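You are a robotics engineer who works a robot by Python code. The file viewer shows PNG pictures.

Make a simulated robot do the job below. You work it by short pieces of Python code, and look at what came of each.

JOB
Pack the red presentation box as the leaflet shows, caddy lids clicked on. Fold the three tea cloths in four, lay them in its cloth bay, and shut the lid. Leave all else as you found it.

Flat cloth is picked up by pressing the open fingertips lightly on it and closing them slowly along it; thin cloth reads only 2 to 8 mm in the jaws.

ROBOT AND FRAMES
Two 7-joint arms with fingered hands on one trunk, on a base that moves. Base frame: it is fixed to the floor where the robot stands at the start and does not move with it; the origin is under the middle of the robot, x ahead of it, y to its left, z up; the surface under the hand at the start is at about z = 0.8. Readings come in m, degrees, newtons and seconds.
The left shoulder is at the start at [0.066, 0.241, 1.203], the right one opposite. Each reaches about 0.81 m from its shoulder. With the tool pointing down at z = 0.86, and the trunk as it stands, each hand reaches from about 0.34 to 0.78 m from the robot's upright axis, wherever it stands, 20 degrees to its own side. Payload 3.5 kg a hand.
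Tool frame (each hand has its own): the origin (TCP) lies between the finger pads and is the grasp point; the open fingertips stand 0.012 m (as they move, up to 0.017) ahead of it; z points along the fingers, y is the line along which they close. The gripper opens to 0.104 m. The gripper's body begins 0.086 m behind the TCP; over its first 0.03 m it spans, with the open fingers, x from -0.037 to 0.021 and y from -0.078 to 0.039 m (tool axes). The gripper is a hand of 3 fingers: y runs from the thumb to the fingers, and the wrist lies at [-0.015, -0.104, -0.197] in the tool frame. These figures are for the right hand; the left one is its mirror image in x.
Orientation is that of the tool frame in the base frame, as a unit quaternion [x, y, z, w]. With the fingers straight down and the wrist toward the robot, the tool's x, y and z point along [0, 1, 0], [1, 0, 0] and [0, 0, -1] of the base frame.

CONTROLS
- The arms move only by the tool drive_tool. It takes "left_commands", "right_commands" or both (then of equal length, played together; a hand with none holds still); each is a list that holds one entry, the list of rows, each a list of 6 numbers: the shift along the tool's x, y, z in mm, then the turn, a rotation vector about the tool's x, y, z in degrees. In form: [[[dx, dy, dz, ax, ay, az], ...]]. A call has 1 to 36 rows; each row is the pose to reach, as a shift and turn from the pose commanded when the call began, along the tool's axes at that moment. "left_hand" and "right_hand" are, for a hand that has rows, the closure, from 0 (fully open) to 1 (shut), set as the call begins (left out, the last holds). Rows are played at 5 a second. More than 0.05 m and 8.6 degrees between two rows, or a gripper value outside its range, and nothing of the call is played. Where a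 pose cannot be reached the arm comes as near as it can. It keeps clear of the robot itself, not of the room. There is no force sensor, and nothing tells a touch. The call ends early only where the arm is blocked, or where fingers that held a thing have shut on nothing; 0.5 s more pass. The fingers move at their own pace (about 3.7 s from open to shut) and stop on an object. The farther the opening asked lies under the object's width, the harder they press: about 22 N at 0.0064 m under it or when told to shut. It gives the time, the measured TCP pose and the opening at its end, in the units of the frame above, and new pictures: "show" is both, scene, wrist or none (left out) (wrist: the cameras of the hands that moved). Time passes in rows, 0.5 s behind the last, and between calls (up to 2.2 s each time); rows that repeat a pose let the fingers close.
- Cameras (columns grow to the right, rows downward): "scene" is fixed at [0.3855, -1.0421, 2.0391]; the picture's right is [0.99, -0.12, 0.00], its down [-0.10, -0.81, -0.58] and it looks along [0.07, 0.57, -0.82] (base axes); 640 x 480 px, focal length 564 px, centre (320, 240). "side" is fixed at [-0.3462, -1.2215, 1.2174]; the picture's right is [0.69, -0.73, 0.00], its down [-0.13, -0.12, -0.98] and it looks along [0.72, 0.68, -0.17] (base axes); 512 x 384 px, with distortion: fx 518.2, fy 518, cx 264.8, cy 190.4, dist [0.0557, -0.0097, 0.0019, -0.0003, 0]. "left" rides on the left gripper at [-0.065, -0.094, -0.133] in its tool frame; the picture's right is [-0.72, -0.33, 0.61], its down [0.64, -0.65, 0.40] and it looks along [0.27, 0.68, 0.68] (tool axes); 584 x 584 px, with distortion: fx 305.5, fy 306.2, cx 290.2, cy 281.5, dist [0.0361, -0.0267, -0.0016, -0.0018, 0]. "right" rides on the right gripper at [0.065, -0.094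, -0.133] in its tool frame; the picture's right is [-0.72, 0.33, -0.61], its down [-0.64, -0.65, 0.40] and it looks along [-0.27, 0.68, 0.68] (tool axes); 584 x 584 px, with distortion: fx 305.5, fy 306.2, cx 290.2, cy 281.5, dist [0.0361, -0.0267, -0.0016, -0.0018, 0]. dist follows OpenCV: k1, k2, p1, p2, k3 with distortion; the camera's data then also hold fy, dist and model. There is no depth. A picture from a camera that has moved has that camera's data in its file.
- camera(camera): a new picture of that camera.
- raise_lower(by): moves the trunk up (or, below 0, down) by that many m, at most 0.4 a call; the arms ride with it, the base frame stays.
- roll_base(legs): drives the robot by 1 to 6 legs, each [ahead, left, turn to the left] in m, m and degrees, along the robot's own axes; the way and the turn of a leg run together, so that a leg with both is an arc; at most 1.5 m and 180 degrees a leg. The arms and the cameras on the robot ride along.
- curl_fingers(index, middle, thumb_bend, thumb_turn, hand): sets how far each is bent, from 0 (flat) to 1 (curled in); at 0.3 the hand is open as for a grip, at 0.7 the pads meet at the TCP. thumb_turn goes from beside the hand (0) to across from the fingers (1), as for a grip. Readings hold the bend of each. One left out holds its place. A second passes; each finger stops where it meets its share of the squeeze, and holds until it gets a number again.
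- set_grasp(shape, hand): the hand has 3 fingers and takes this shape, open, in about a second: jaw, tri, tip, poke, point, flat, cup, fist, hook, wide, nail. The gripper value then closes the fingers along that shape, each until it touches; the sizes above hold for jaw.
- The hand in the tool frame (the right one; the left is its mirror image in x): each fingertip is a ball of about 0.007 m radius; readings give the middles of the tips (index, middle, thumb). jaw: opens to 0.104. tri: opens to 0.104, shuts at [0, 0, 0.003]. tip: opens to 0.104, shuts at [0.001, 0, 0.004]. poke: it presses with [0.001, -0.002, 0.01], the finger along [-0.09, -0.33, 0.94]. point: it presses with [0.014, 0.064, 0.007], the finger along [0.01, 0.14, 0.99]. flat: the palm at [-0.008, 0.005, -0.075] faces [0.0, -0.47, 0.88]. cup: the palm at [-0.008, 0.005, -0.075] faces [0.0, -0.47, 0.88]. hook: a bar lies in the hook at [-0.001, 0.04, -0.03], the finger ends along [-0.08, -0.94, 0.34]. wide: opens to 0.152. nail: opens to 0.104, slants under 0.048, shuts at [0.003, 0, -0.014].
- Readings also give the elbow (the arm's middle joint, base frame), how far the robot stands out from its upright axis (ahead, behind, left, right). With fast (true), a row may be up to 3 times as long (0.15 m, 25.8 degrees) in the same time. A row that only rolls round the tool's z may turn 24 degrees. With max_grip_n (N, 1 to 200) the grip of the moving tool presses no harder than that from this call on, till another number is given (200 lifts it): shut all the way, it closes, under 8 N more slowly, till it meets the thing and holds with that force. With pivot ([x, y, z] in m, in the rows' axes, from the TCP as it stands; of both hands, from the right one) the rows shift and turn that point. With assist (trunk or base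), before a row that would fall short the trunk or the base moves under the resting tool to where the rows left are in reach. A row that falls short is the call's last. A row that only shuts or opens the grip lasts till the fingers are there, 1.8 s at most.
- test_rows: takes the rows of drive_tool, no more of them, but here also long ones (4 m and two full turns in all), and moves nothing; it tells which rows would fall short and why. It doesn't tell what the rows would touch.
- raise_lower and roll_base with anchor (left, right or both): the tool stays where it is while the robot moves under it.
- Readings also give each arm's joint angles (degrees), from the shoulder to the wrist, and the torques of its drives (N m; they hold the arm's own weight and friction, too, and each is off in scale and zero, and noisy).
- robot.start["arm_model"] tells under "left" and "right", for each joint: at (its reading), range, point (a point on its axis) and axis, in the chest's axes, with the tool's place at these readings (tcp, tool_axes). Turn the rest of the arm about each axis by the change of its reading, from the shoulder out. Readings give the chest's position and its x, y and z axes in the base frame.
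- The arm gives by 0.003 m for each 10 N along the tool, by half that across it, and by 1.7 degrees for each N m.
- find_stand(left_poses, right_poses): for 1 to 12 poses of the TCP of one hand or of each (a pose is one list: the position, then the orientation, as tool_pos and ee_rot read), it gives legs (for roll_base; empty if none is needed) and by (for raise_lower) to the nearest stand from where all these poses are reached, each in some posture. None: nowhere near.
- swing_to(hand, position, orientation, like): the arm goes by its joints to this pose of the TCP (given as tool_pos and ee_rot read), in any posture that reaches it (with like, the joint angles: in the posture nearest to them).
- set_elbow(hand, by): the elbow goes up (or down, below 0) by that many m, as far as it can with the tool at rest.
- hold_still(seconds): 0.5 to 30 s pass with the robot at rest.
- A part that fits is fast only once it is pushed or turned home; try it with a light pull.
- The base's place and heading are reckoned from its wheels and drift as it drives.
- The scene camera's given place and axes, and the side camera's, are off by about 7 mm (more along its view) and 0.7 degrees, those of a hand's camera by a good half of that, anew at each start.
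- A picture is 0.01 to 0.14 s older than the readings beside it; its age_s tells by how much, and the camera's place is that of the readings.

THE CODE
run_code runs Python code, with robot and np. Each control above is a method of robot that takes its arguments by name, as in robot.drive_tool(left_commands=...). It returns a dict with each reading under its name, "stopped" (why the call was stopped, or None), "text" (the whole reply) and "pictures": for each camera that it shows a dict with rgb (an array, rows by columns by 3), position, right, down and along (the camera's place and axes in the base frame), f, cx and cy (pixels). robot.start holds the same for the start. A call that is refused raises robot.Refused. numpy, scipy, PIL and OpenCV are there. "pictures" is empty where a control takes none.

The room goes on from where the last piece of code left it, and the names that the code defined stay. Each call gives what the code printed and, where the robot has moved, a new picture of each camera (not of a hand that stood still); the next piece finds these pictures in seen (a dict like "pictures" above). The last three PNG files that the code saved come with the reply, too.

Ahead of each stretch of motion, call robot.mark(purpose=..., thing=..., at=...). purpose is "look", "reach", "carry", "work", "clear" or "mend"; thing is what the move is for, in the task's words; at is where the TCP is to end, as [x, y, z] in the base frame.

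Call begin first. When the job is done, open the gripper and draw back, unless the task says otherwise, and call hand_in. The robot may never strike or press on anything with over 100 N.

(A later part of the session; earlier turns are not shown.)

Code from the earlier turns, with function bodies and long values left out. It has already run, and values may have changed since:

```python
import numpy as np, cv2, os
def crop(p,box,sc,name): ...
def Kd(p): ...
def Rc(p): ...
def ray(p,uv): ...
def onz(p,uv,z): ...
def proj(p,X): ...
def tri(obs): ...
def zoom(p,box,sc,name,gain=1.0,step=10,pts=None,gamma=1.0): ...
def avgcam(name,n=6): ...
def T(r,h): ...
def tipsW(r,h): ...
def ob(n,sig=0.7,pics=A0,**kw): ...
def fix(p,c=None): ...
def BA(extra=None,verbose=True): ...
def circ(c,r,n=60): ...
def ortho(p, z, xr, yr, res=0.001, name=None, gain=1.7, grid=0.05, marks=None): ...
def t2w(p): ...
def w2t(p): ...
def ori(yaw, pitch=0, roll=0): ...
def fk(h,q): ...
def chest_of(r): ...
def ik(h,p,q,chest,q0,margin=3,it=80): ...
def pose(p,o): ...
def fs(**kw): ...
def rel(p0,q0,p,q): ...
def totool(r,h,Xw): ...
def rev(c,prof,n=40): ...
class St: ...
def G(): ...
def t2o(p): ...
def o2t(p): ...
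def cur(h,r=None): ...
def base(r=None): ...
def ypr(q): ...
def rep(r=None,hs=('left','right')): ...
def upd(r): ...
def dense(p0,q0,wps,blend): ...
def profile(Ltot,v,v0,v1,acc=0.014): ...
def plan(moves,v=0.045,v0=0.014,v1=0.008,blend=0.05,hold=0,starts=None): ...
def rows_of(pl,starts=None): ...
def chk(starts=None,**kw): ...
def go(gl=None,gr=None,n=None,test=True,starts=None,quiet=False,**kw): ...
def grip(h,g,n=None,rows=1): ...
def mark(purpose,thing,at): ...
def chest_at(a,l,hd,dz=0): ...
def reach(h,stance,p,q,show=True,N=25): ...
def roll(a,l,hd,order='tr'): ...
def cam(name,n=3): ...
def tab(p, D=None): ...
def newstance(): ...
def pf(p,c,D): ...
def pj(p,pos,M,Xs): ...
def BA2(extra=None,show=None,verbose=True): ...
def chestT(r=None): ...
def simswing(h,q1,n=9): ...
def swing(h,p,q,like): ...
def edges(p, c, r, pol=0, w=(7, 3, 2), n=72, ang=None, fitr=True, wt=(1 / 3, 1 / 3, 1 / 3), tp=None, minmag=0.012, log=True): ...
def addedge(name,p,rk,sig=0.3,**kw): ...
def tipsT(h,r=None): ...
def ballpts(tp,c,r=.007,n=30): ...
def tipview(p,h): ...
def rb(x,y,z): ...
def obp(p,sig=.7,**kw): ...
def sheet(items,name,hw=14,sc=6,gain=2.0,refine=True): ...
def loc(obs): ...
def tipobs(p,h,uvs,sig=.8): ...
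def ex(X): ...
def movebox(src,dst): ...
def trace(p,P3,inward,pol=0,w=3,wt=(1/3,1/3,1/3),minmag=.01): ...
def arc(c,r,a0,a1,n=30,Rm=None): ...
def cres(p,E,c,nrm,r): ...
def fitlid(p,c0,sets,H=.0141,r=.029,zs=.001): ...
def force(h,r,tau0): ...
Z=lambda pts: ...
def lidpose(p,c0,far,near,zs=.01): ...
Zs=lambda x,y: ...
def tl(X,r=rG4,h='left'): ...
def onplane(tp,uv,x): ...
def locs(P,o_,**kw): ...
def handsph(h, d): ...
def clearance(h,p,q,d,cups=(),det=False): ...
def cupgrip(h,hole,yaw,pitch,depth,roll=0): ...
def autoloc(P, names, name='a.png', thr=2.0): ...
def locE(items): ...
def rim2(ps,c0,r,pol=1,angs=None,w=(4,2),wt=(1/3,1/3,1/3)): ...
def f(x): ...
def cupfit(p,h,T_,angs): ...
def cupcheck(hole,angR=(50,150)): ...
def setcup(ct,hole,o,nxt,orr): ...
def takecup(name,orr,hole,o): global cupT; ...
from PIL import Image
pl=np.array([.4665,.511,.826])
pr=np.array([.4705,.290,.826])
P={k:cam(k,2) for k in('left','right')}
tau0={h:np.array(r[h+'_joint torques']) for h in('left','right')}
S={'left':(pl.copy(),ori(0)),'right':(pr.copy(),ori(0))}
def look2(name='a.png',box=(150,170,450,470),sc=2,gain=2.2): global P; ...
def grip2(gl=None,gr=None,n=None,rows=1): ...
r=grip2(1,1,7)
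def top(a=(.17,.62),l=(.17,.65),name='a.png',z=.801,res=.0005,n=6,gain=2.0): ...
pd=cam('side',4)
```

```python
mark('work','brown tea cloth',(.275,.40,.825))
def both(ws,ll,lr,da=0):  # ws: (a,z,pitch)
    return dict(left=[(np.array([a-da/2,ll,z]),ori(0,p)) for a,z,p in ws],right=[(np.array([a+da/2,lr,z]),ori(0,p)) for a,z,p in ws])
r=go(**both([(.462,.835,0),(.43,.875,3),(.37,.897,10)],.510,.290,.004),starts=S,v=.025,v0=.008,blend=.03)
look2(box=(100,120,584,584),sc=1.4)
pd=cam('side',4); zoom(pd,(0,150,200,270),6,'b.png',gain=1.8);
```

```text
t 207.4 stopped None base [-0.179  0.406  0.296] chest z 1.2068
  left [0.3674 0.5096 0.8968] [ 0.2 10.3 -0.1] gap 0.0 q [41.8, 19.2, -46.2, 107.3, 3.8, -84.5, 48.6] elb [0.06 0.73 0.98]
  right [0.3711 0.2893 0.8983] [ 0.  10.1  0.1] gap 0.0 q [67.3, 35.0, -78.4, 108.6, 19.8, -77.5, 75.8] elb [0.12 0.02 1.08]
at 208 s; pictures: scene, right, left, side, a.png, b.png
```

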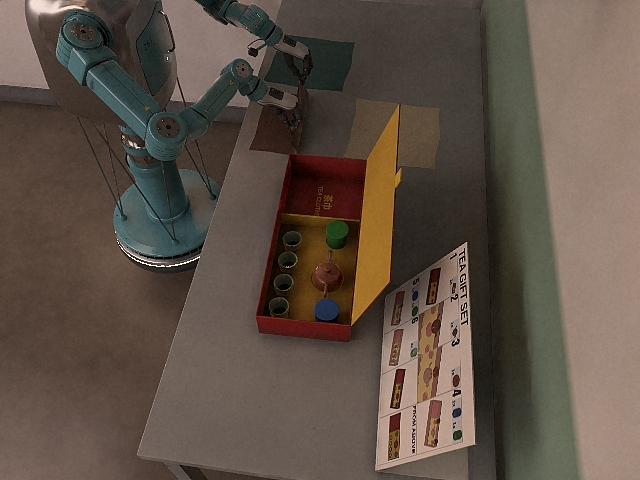

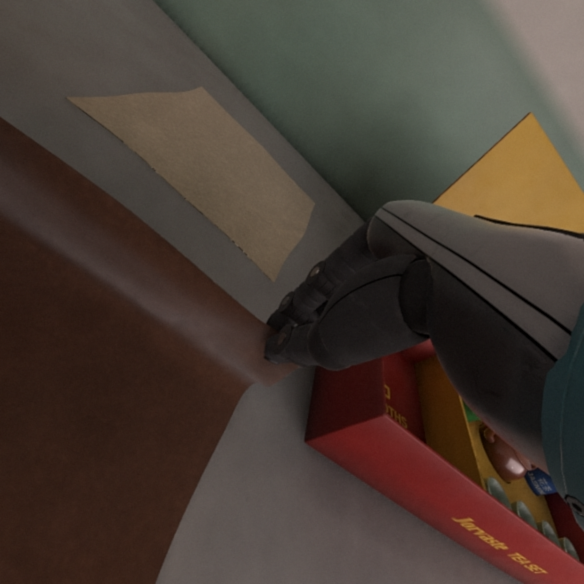

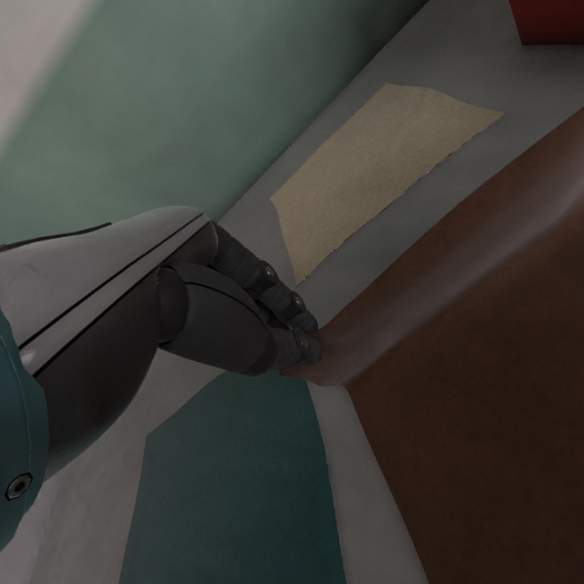

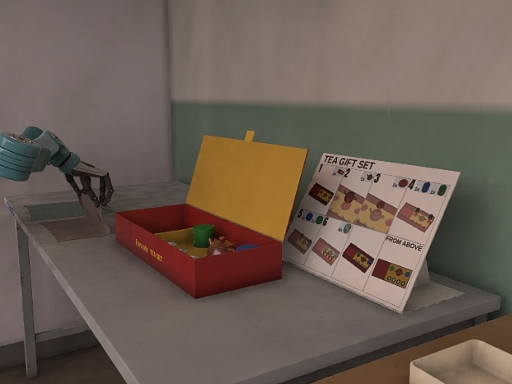

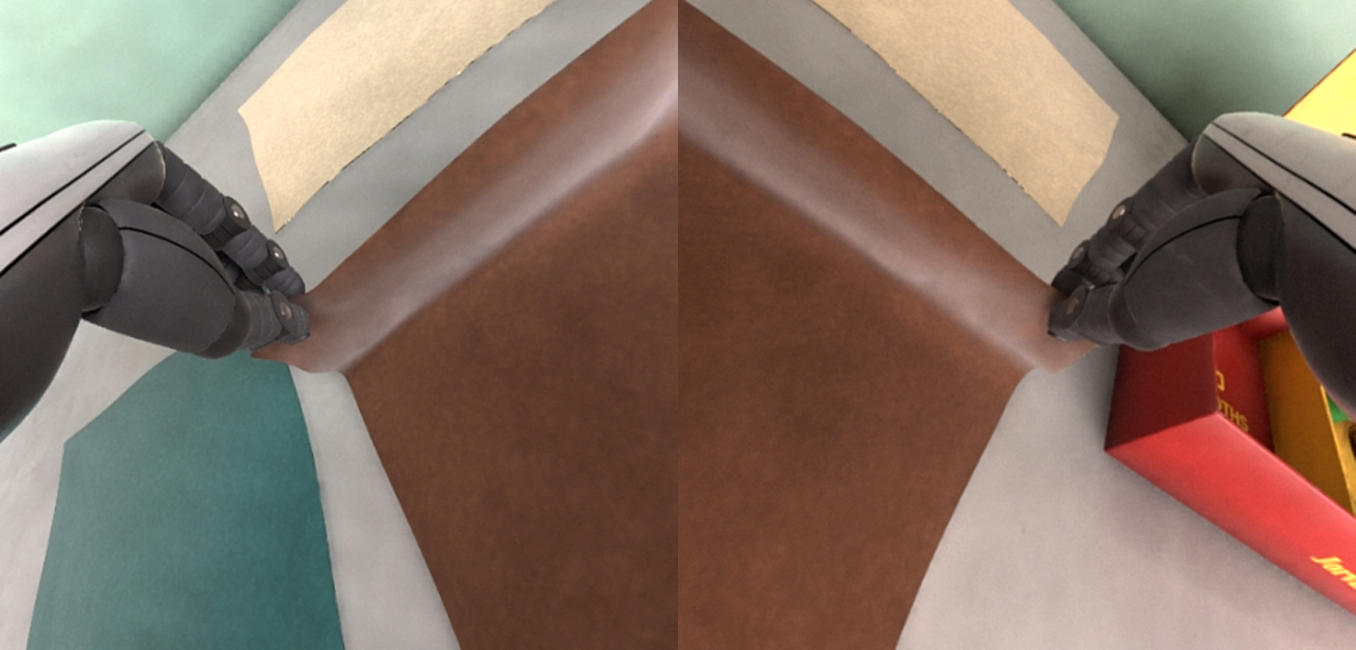

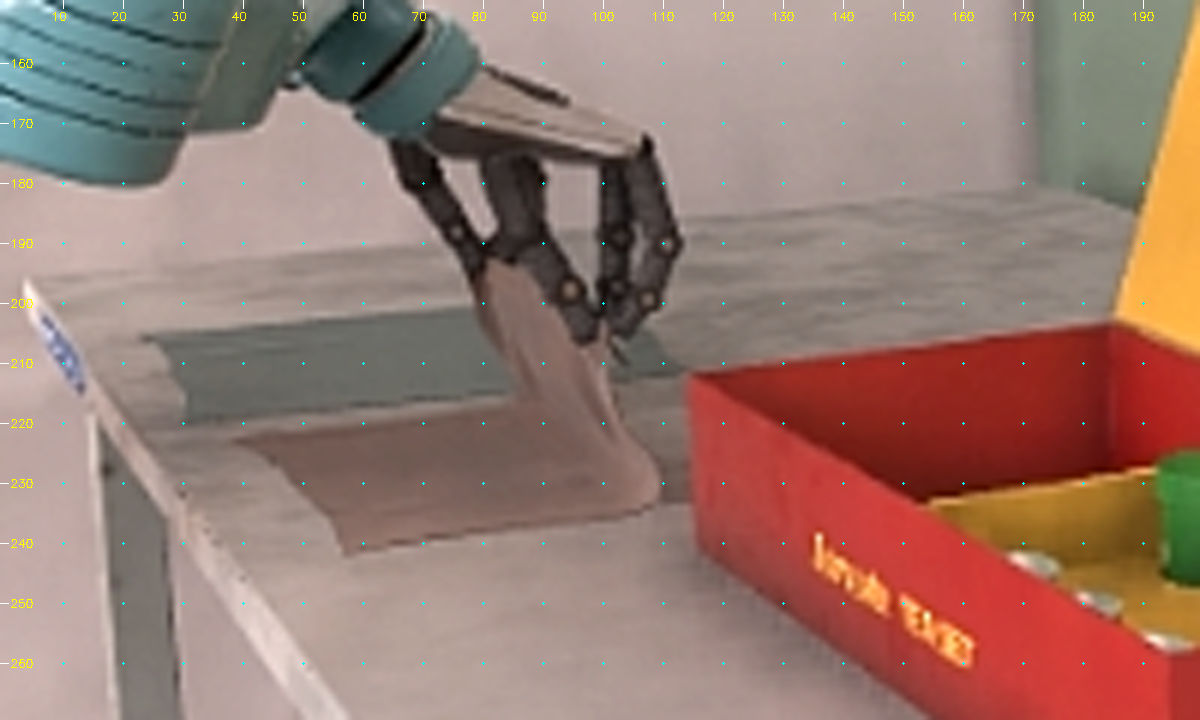

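```python
w=both([(.315,.872,20),(.281,.828,25)],.509,.289,.004); chk(**w,v=.022,blend=.04)
r=go(**w,v=.022,v0=.01,v1=.006,blend=.04)
look2(box=(100,120,584,584),sc=1.4)
pd=cam('side',4); zoom(pd,(0,150,200,270),6,'b.png',gain=1.8); ps=top(name='c.png')
```

```text
rows 7 every row is in reach
left fingertips at the last pose, as now bent (base frame): [[0.397, 0.427, 0.827], [0.399, 0.444, 0.825], [0.385, 0.436, 0.821]]
right fingertips at the last pose, as now bent (base frame): [[0.35, 0.225, 0.825], [0.346, 0.207, 0.825], [0.336, 0.221, 0.82]]
t 209.6 stopped None base [-0.179  0.406  0.296] chest z 1.2069
  left [0.2791 0.5092 0.8284] [-0.2 24.9  0.3] gap 0.0 q [20.2, 27.0, -56.8, 118.2, -29.3, -71.9, 65.9] elb [-0.04  0.76  0.94]
  right [0.2831 0.2891 0.8278] [ 0.1 24.6  0.1] gap 0.0 q [50.7, 38.4, -91.2, 119.5, -19.1, -82.1, 93.9] elb [0.06 0.   1.02]
at 210 s; pictures: scene, right, left, side, a.png, b.png, c.png
```

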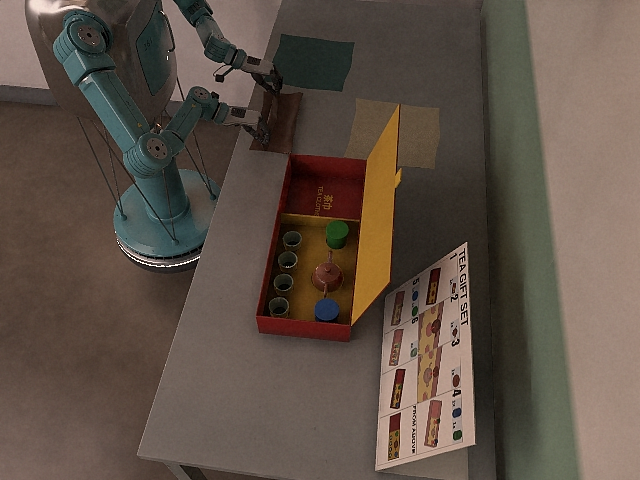

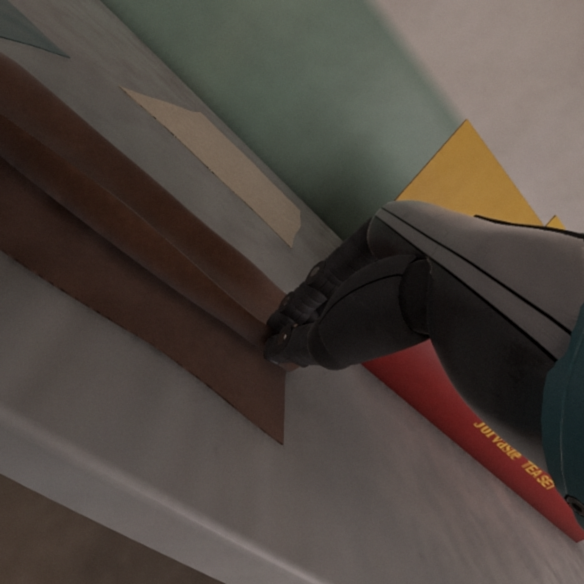

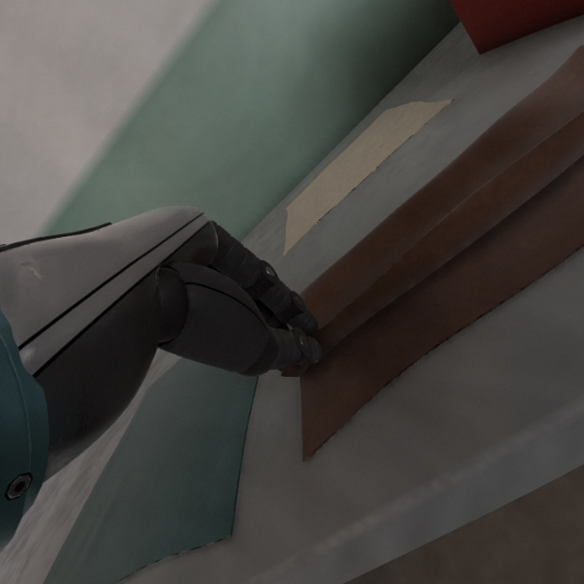

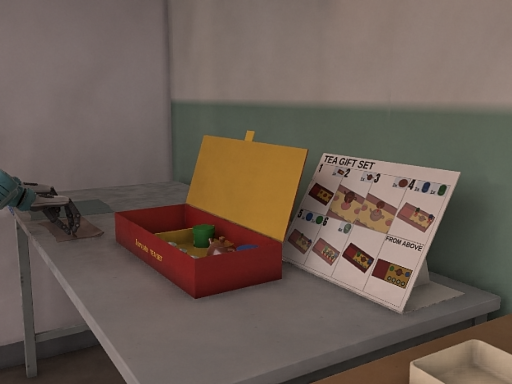

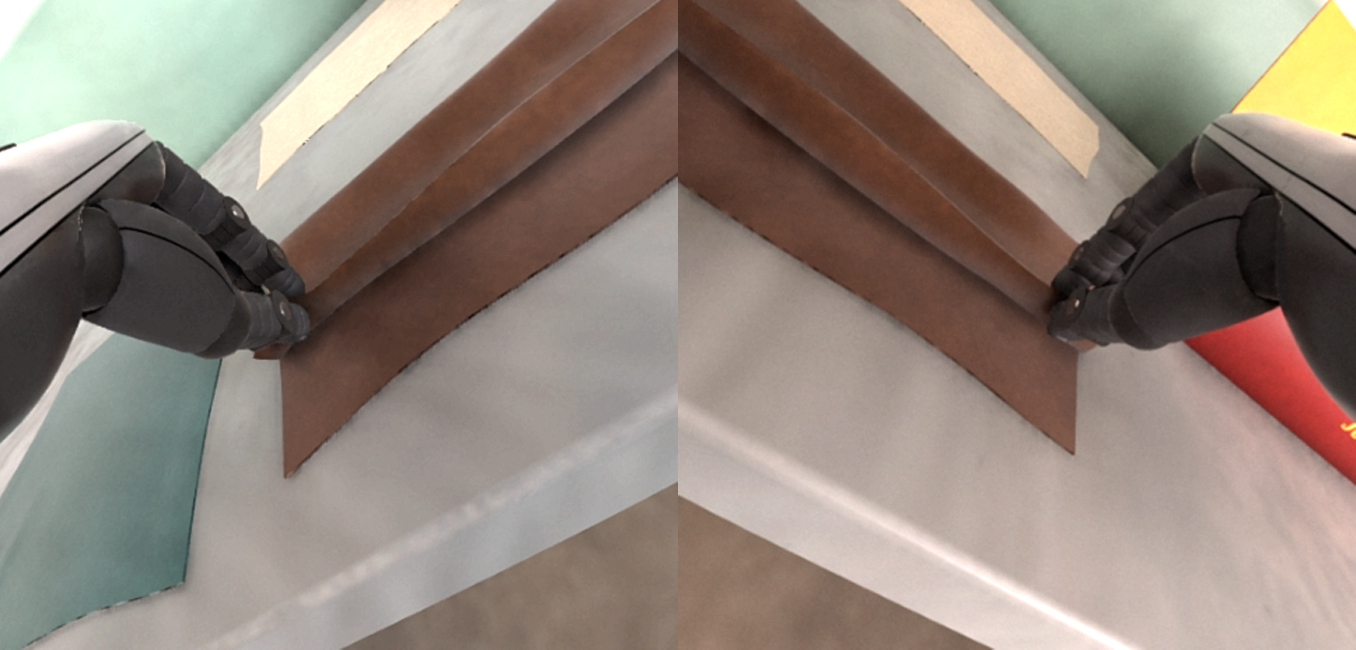

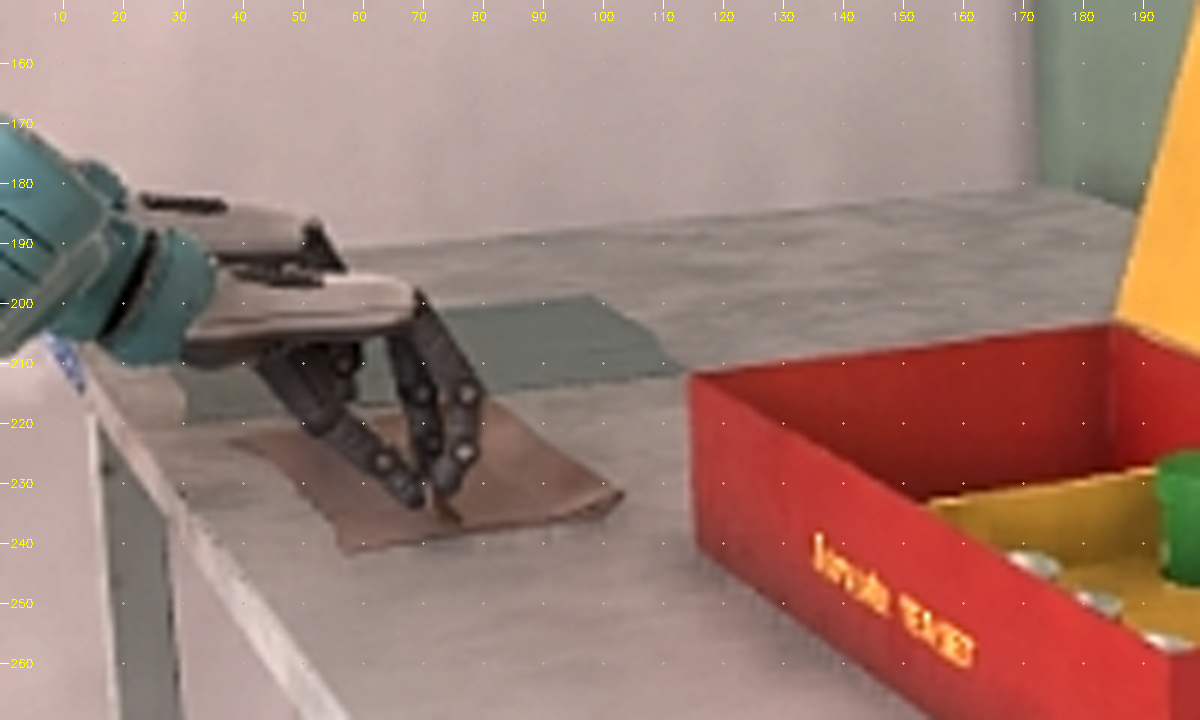

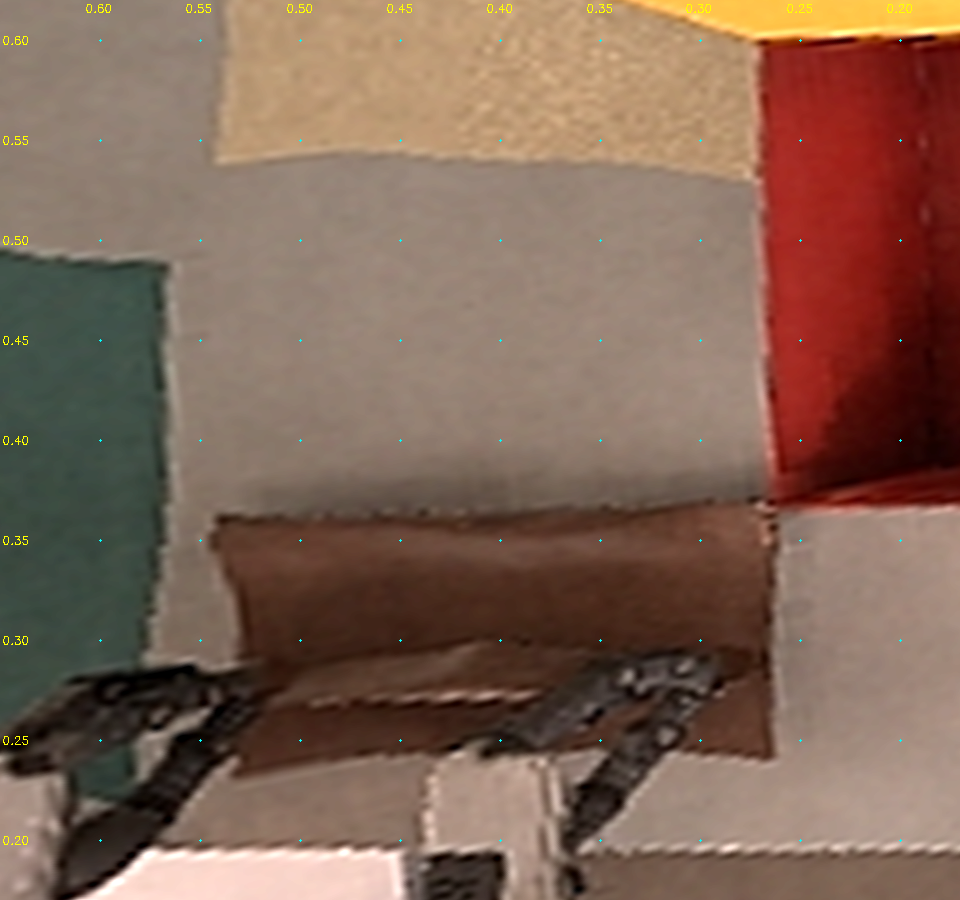

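```python
mark('clear','brown tea cloth',(.275,.40,.87))
w=dict(left=[(np.array([.274,.508,.827]),ori(0,25))],right=[(np.array([.280,.289,.827]),ori(0,25))])
r=go(**w,gl=.68,gr=.68,hold=4)
look2(box=(100,120,584,584),sc=1.4)
pd=cam('side',4); zoom(pd,(0,150,200,270),6,'b.png',gain=1.8); ps=top(name='c.png')
```

```text
t 210.7 stopped None base [-0.179  0.406  0.296] chest z 1.2069
  left [0.274  0.5077 0.8271] [ 0.2 24.8 -0.2] gap 0.0319 q [19.3, 27.1, -56.9, 118.7, -30.1, -71.8, 66.4] elb [-0.04  0.76  0.93]
  right [0.2803 0.2887 0.8267] [ 0.1 25.1 -0. ] gap 0.0319 q [50.1, 38.6, -91.5, 119.7, -20.3, -82.3, 94.3] elb [0.06 0.   1.02]
at 211 s; pictures: scene, right, left, side, a.png, b.png, c.png
```

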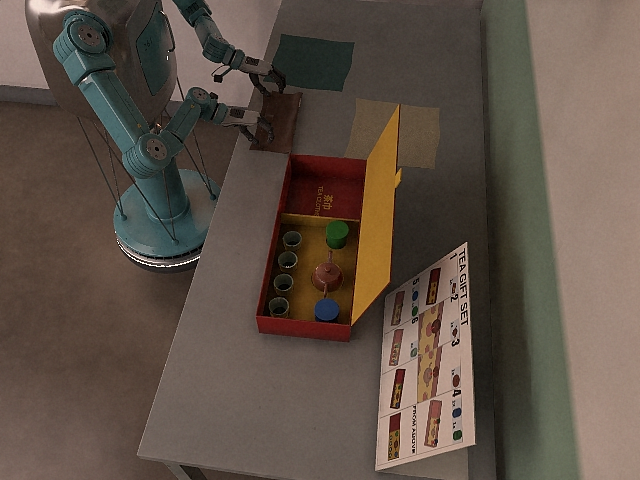

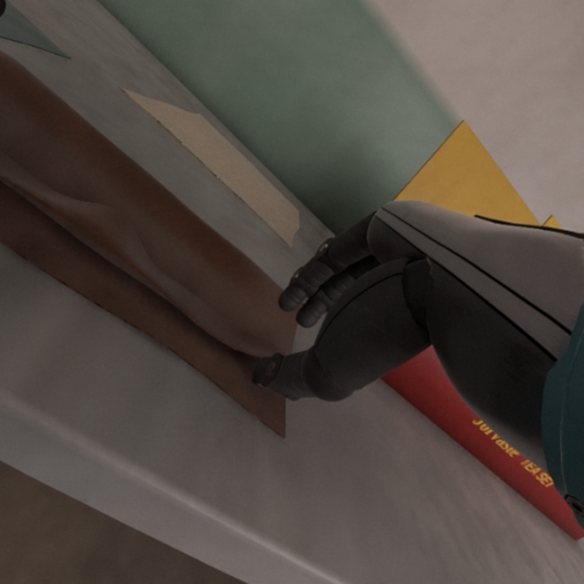

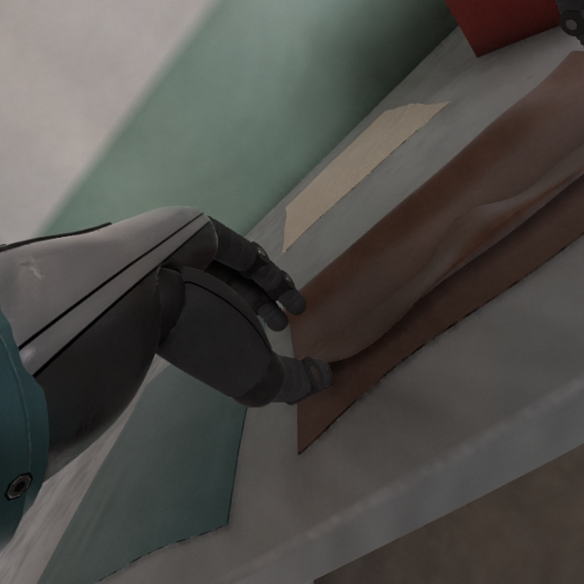

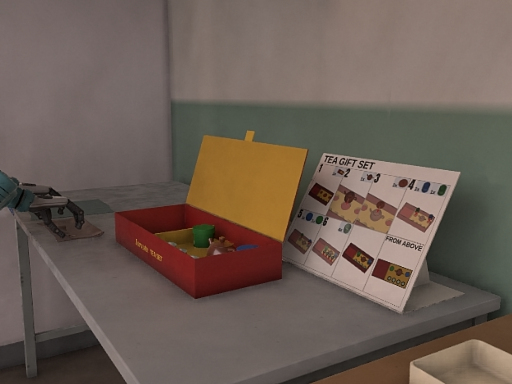

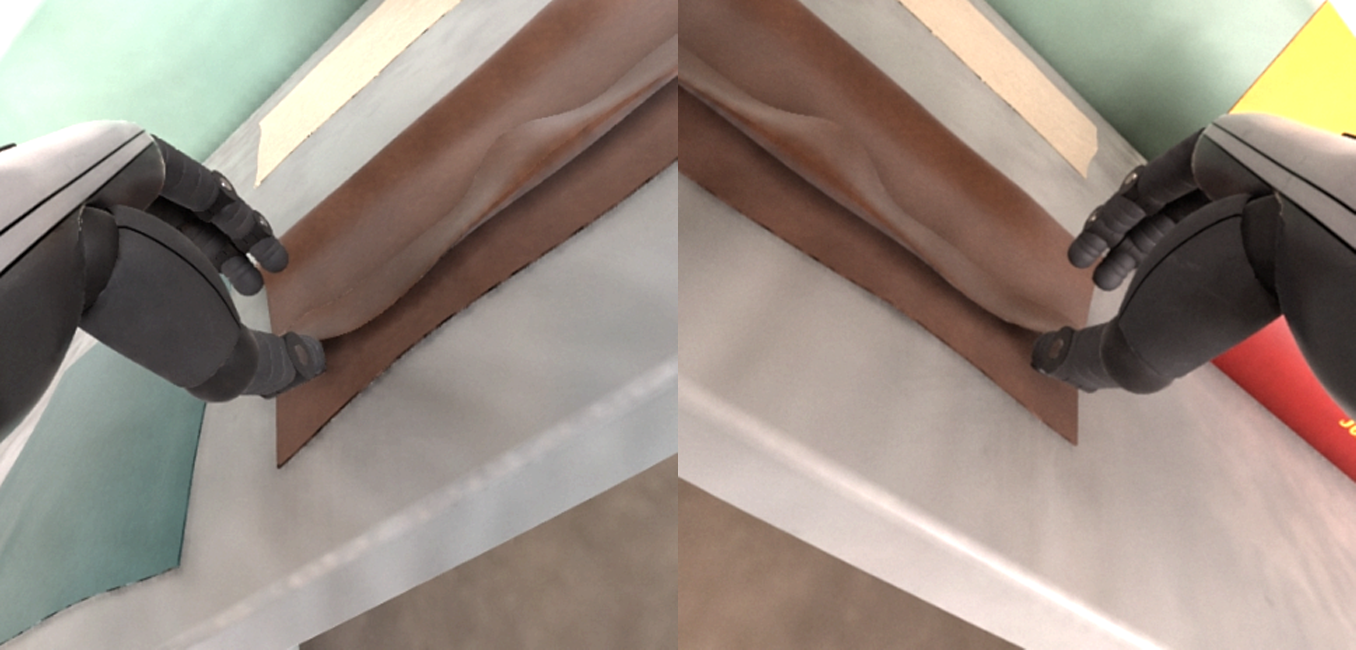

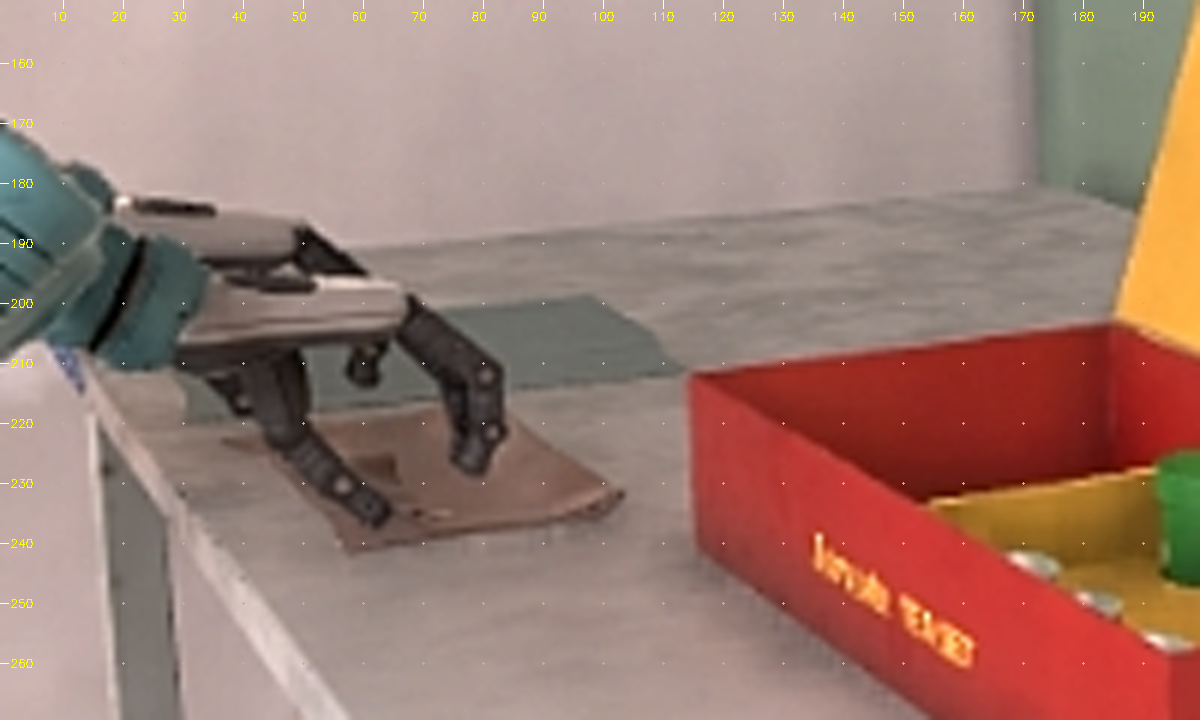

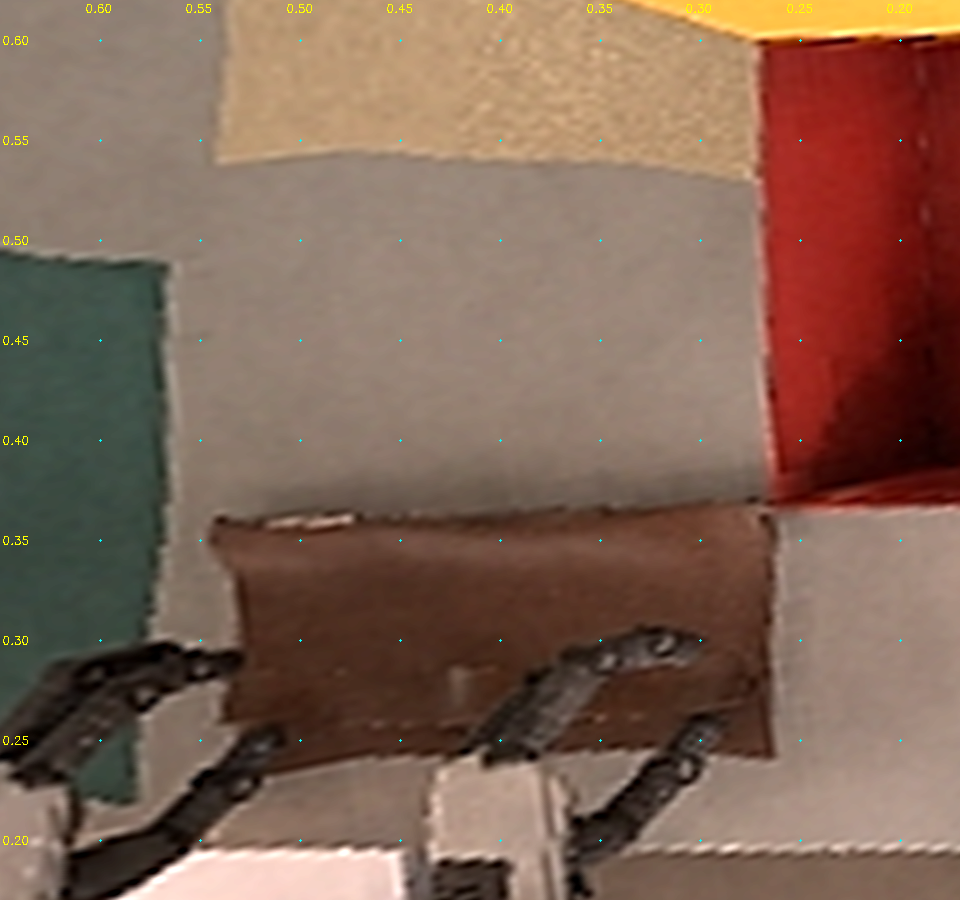

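```python
print([ (j['range']) for j in robot.start['arm_model']['right']['joints']] if 'joints' in robot.start['arm_model']['right'] else robot.start['arm_model']['right'])
A=lambda *x:np.array(x,float)
w=dict(left=[(A(.262,.51,.85),ori(0,22)),(A(.30,.60,.92),ori(0,10)),(A(.36,.70,.93),ori(0,0))],right=[(A(.268,.289,.85),ori(0,22)),(A(.29,.34,.90),ori(30,10)),(A(.30,.47,.875),ori(90,0))])
chk(**w)
def chkR(h,ws):
    p0,q0=cur(h); rows=[rel(p0,q0,p,q) for p,q in ws]; print(robot.test_rows(**{h+'_commands':[rows]})['text'])
chkR('right',w['right']+[(A(.30,.505,.812),ori(90)),(A(.30,.40,.90),ori(90,10)),(A(.30,.30,.83),ori(90,25)),(A(.30,.385,.87),ori(90)),(A(.30,.385,.812),ori(90)),(A(.30,.33,.97),ori(80)),(A(.33,.2,1.04),ori(40)),(A(.43,.09,1.04),ori(0)),(A(.42,.09,.93),ori(0)),(A(.52,.09,.83),ori(0,10))])
```

```text
{'at': [40.75, 126.54, -11.04, 121.21, 117.15, -60.56, 21.46], 'range': [[-66.0, 170.0], [-23.0, 147.0], [-147.0, 147.0], [2.0, 144.0], [-164.0, 164.0], [-115.0, 115.0], [-172.0, 172.0]], 'point': [[0.02, -0.1735, 0.0], [0.02, -0.2405, 0.0], [-0.0152, -0.3132, 0.0408], [-0.073, -0.4861, 0.1511], [0.0123, -0.4792, 0.1891], [0.187, -0.4188, 0.2297], [0.2255, -0.4188, 0.1904]], 'axis': [[0.0, -1.0, 0.0], [-0.7575, 0.0, -0.6528], [-0.3887, -0.8034, 0.451], [-0.3698, 0.5844, 0.7223], [0.9232, 0.3188, 0.2147], [0.262, -0.9307, 0.2553], [0.6986, 0.0004, -0.7155]], 'slides': [False, False, False, False, False, False, False], 'tcp': [0.3157, -0.4036, 0.0474], 'tool_axes': [[-0.0003, 1.0, 0.0003], [0.9919, 0.0002, 0.1273], [0.1273, 0.0004, -0.9919]]}
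rows 16 every row is in reach
left fingertips at the last pose, as now bent (base frame): [[0.538, 0.589, 0.926], [0.541, 0.606, 0.926], [0.492, 0.607, 0.927]]
right fingertips at the last pose, as now bent (base frame): [[0.402, 0.417, 0.871], [0.419, 0.413, 0.871], [0.396, 0.368, 0.872]]
every row is in reach
right fingertips at the last pose, as now bent (base frame): [[0.55, -0.03, 0.831], [0.545, -0.046, 0.831], [0.501, -0.024, 0.824]]
at 211 s; pictures: scene, side
```

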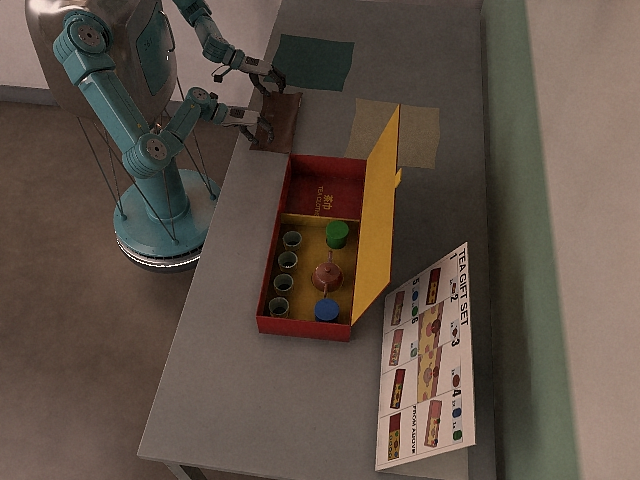

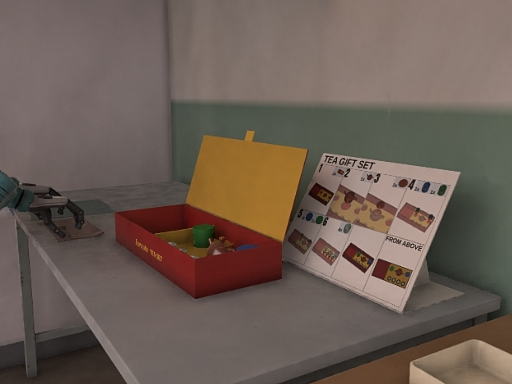

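```python
mark('reach','brown tea cloth',(.30,.505,.812))
w=dict(left=[(A(.260,.508,.842),ori(0,23)),(A(.262,.53,.885),ori(-5,18)),(A(.30,.62,.93),ori(-35,8)),(A(.33,.68,.93),ori(-60,0))],
       right=[(A(.266,.289,.842),ori(0,23)),(A(.272,.30,.885),ori(8,16)),(A(.29,.39,.90),ori(50,5)),(A(.30,.485,.868),ori(90,0))])
r=go(**w,v=.04,v0=.008,blend=.03)
look2(box=(0,0,584,584),sc=1.2)
pd=cam('side',4); zoom(pd,(0,150,200,270),6,'b.png',gain=1.8); ps=top(name='c.png')
```

```text
t 214.8 stopped None base [-0.179  0.406  0.296] chest z 1.2075
  left [0.3306 0.6802 0.9296] [-60.5   0.    0.2] gap 0.0321 q [55.6, 55.4, -46.1, 94.6, 88.4, -67.5, -34.8] elb [0.04 0.88 1.1 ]
  right [0.3    0.4855 0.868 ] [89.7  0.1  0.1] gap 0.0323 q [80.8, 10.2, -92.6, 73.8, 95.4, -47.5, -33.1] elb [0.18 0.14 1.12]
at 215 s; pictures: scene, right, left, side, a.png, b.png, c.png
```

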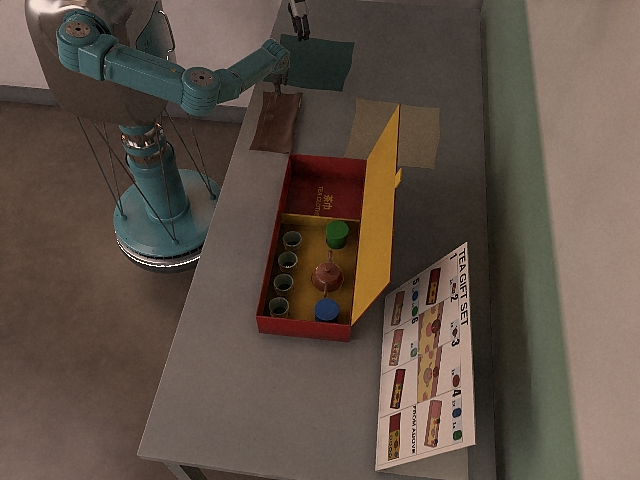

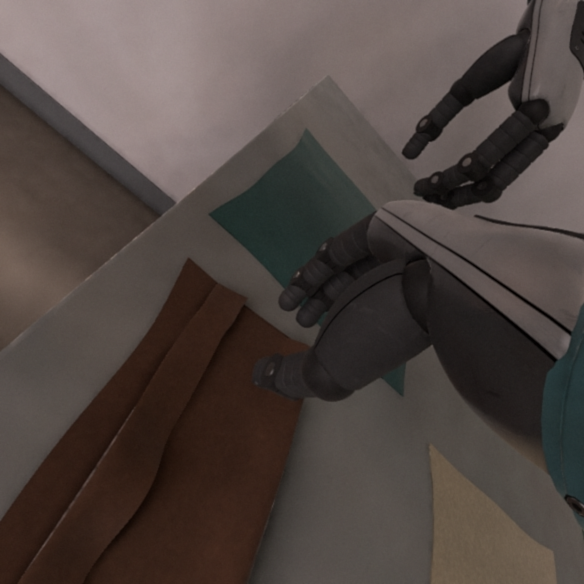

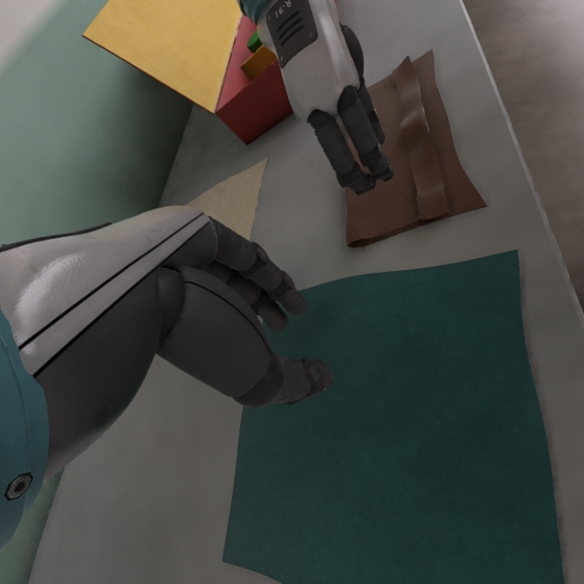

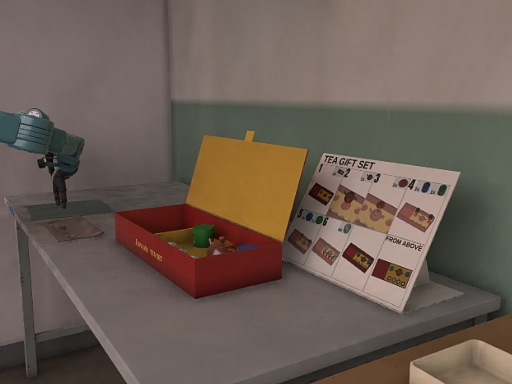

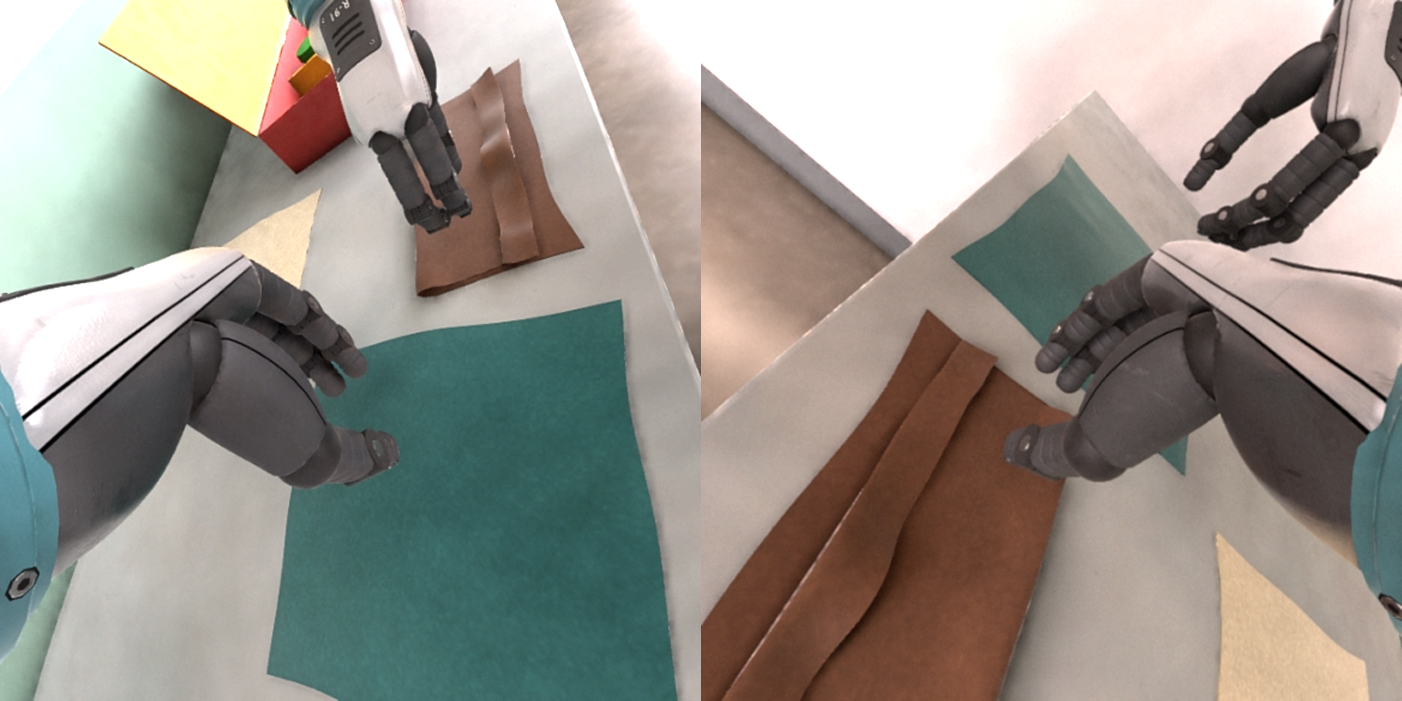

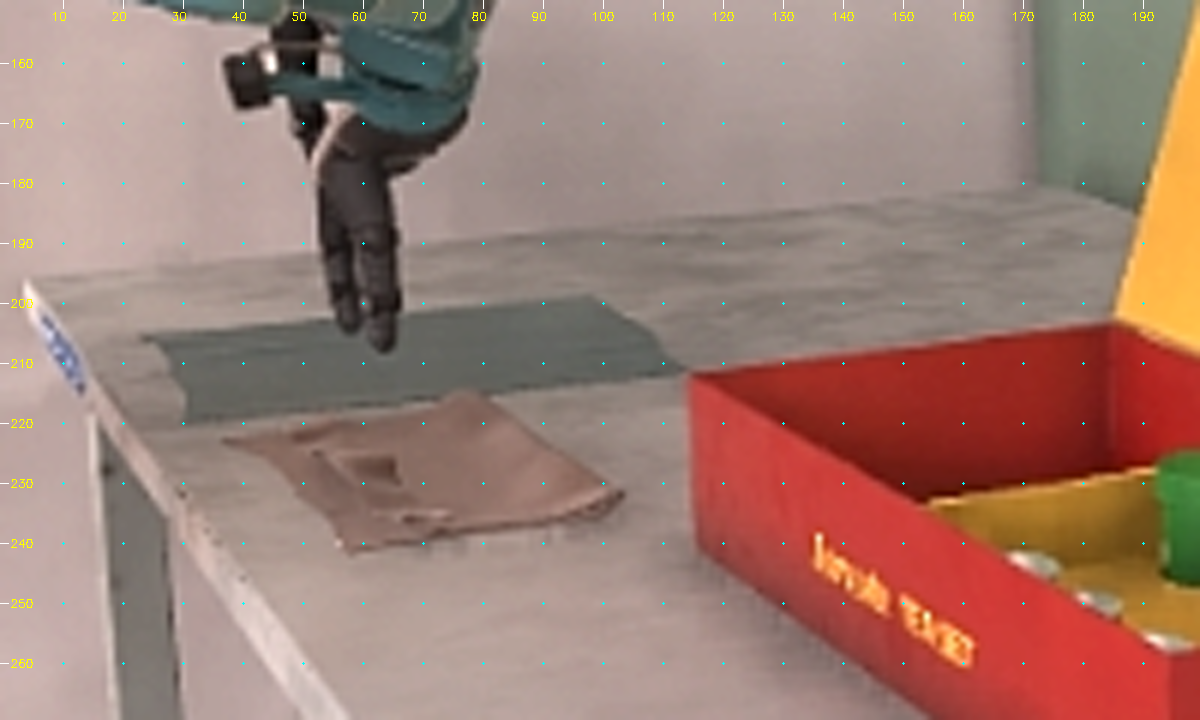

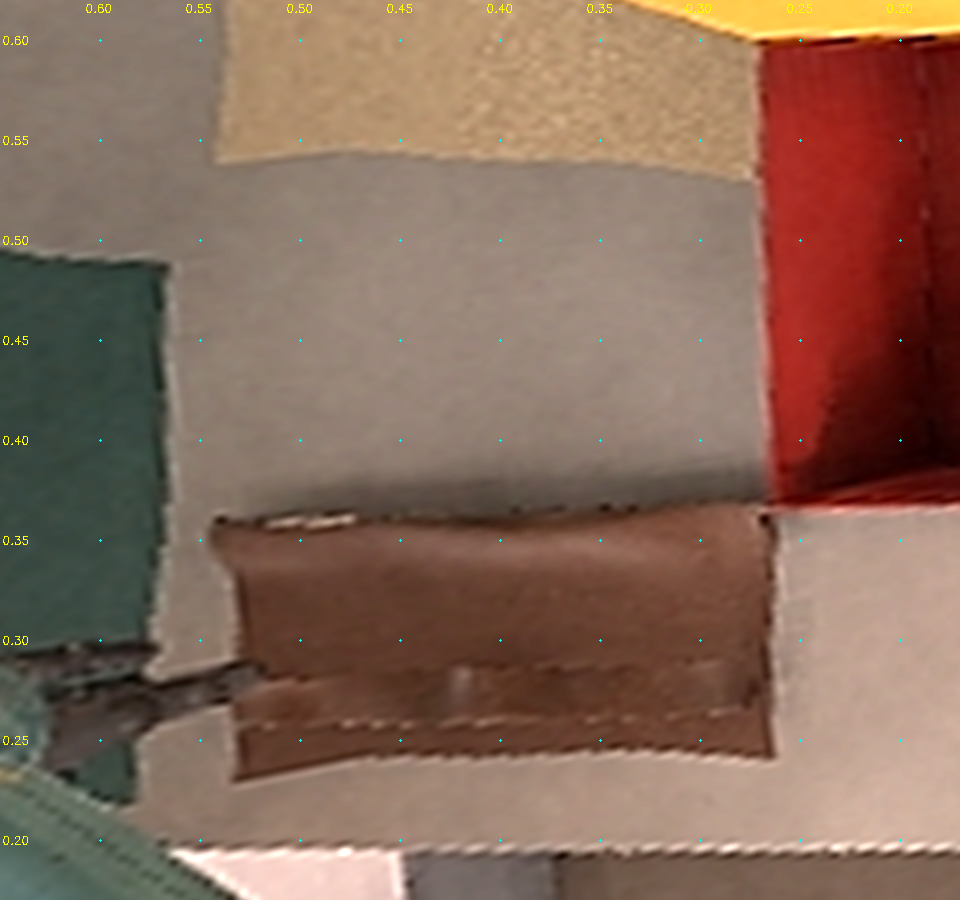

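```python
P={k:cam(k,6) for k in('left','right')}
zoom(P['left'],(330,30,510,260),5,'a.png',gain=2.3)
zoom(P['right'],(0,240,320,584),3,'b.png',gain=2.6,step=20)
i1=ortho(tab(P['left']),.806,(.21,.39),(.24,.56),.0004,None,gain=2.3,grid=.02)
i2=ortho(tab(P['right']),.806,(.21,.39),(.24,.56),.0004,None,gain=2.6,grid=.02)
Image.fromarray(np.vstack([i1,i2])).save('c.png')
print(tab(P['left'])['position'],tab(P['right'])['position'])
```

```text
[0.22402565 0.73460686 1.06594935] [0.23416252 0.38293544 1.00210308]
at 215 s; pictures: a.png, b.png, c.png
```

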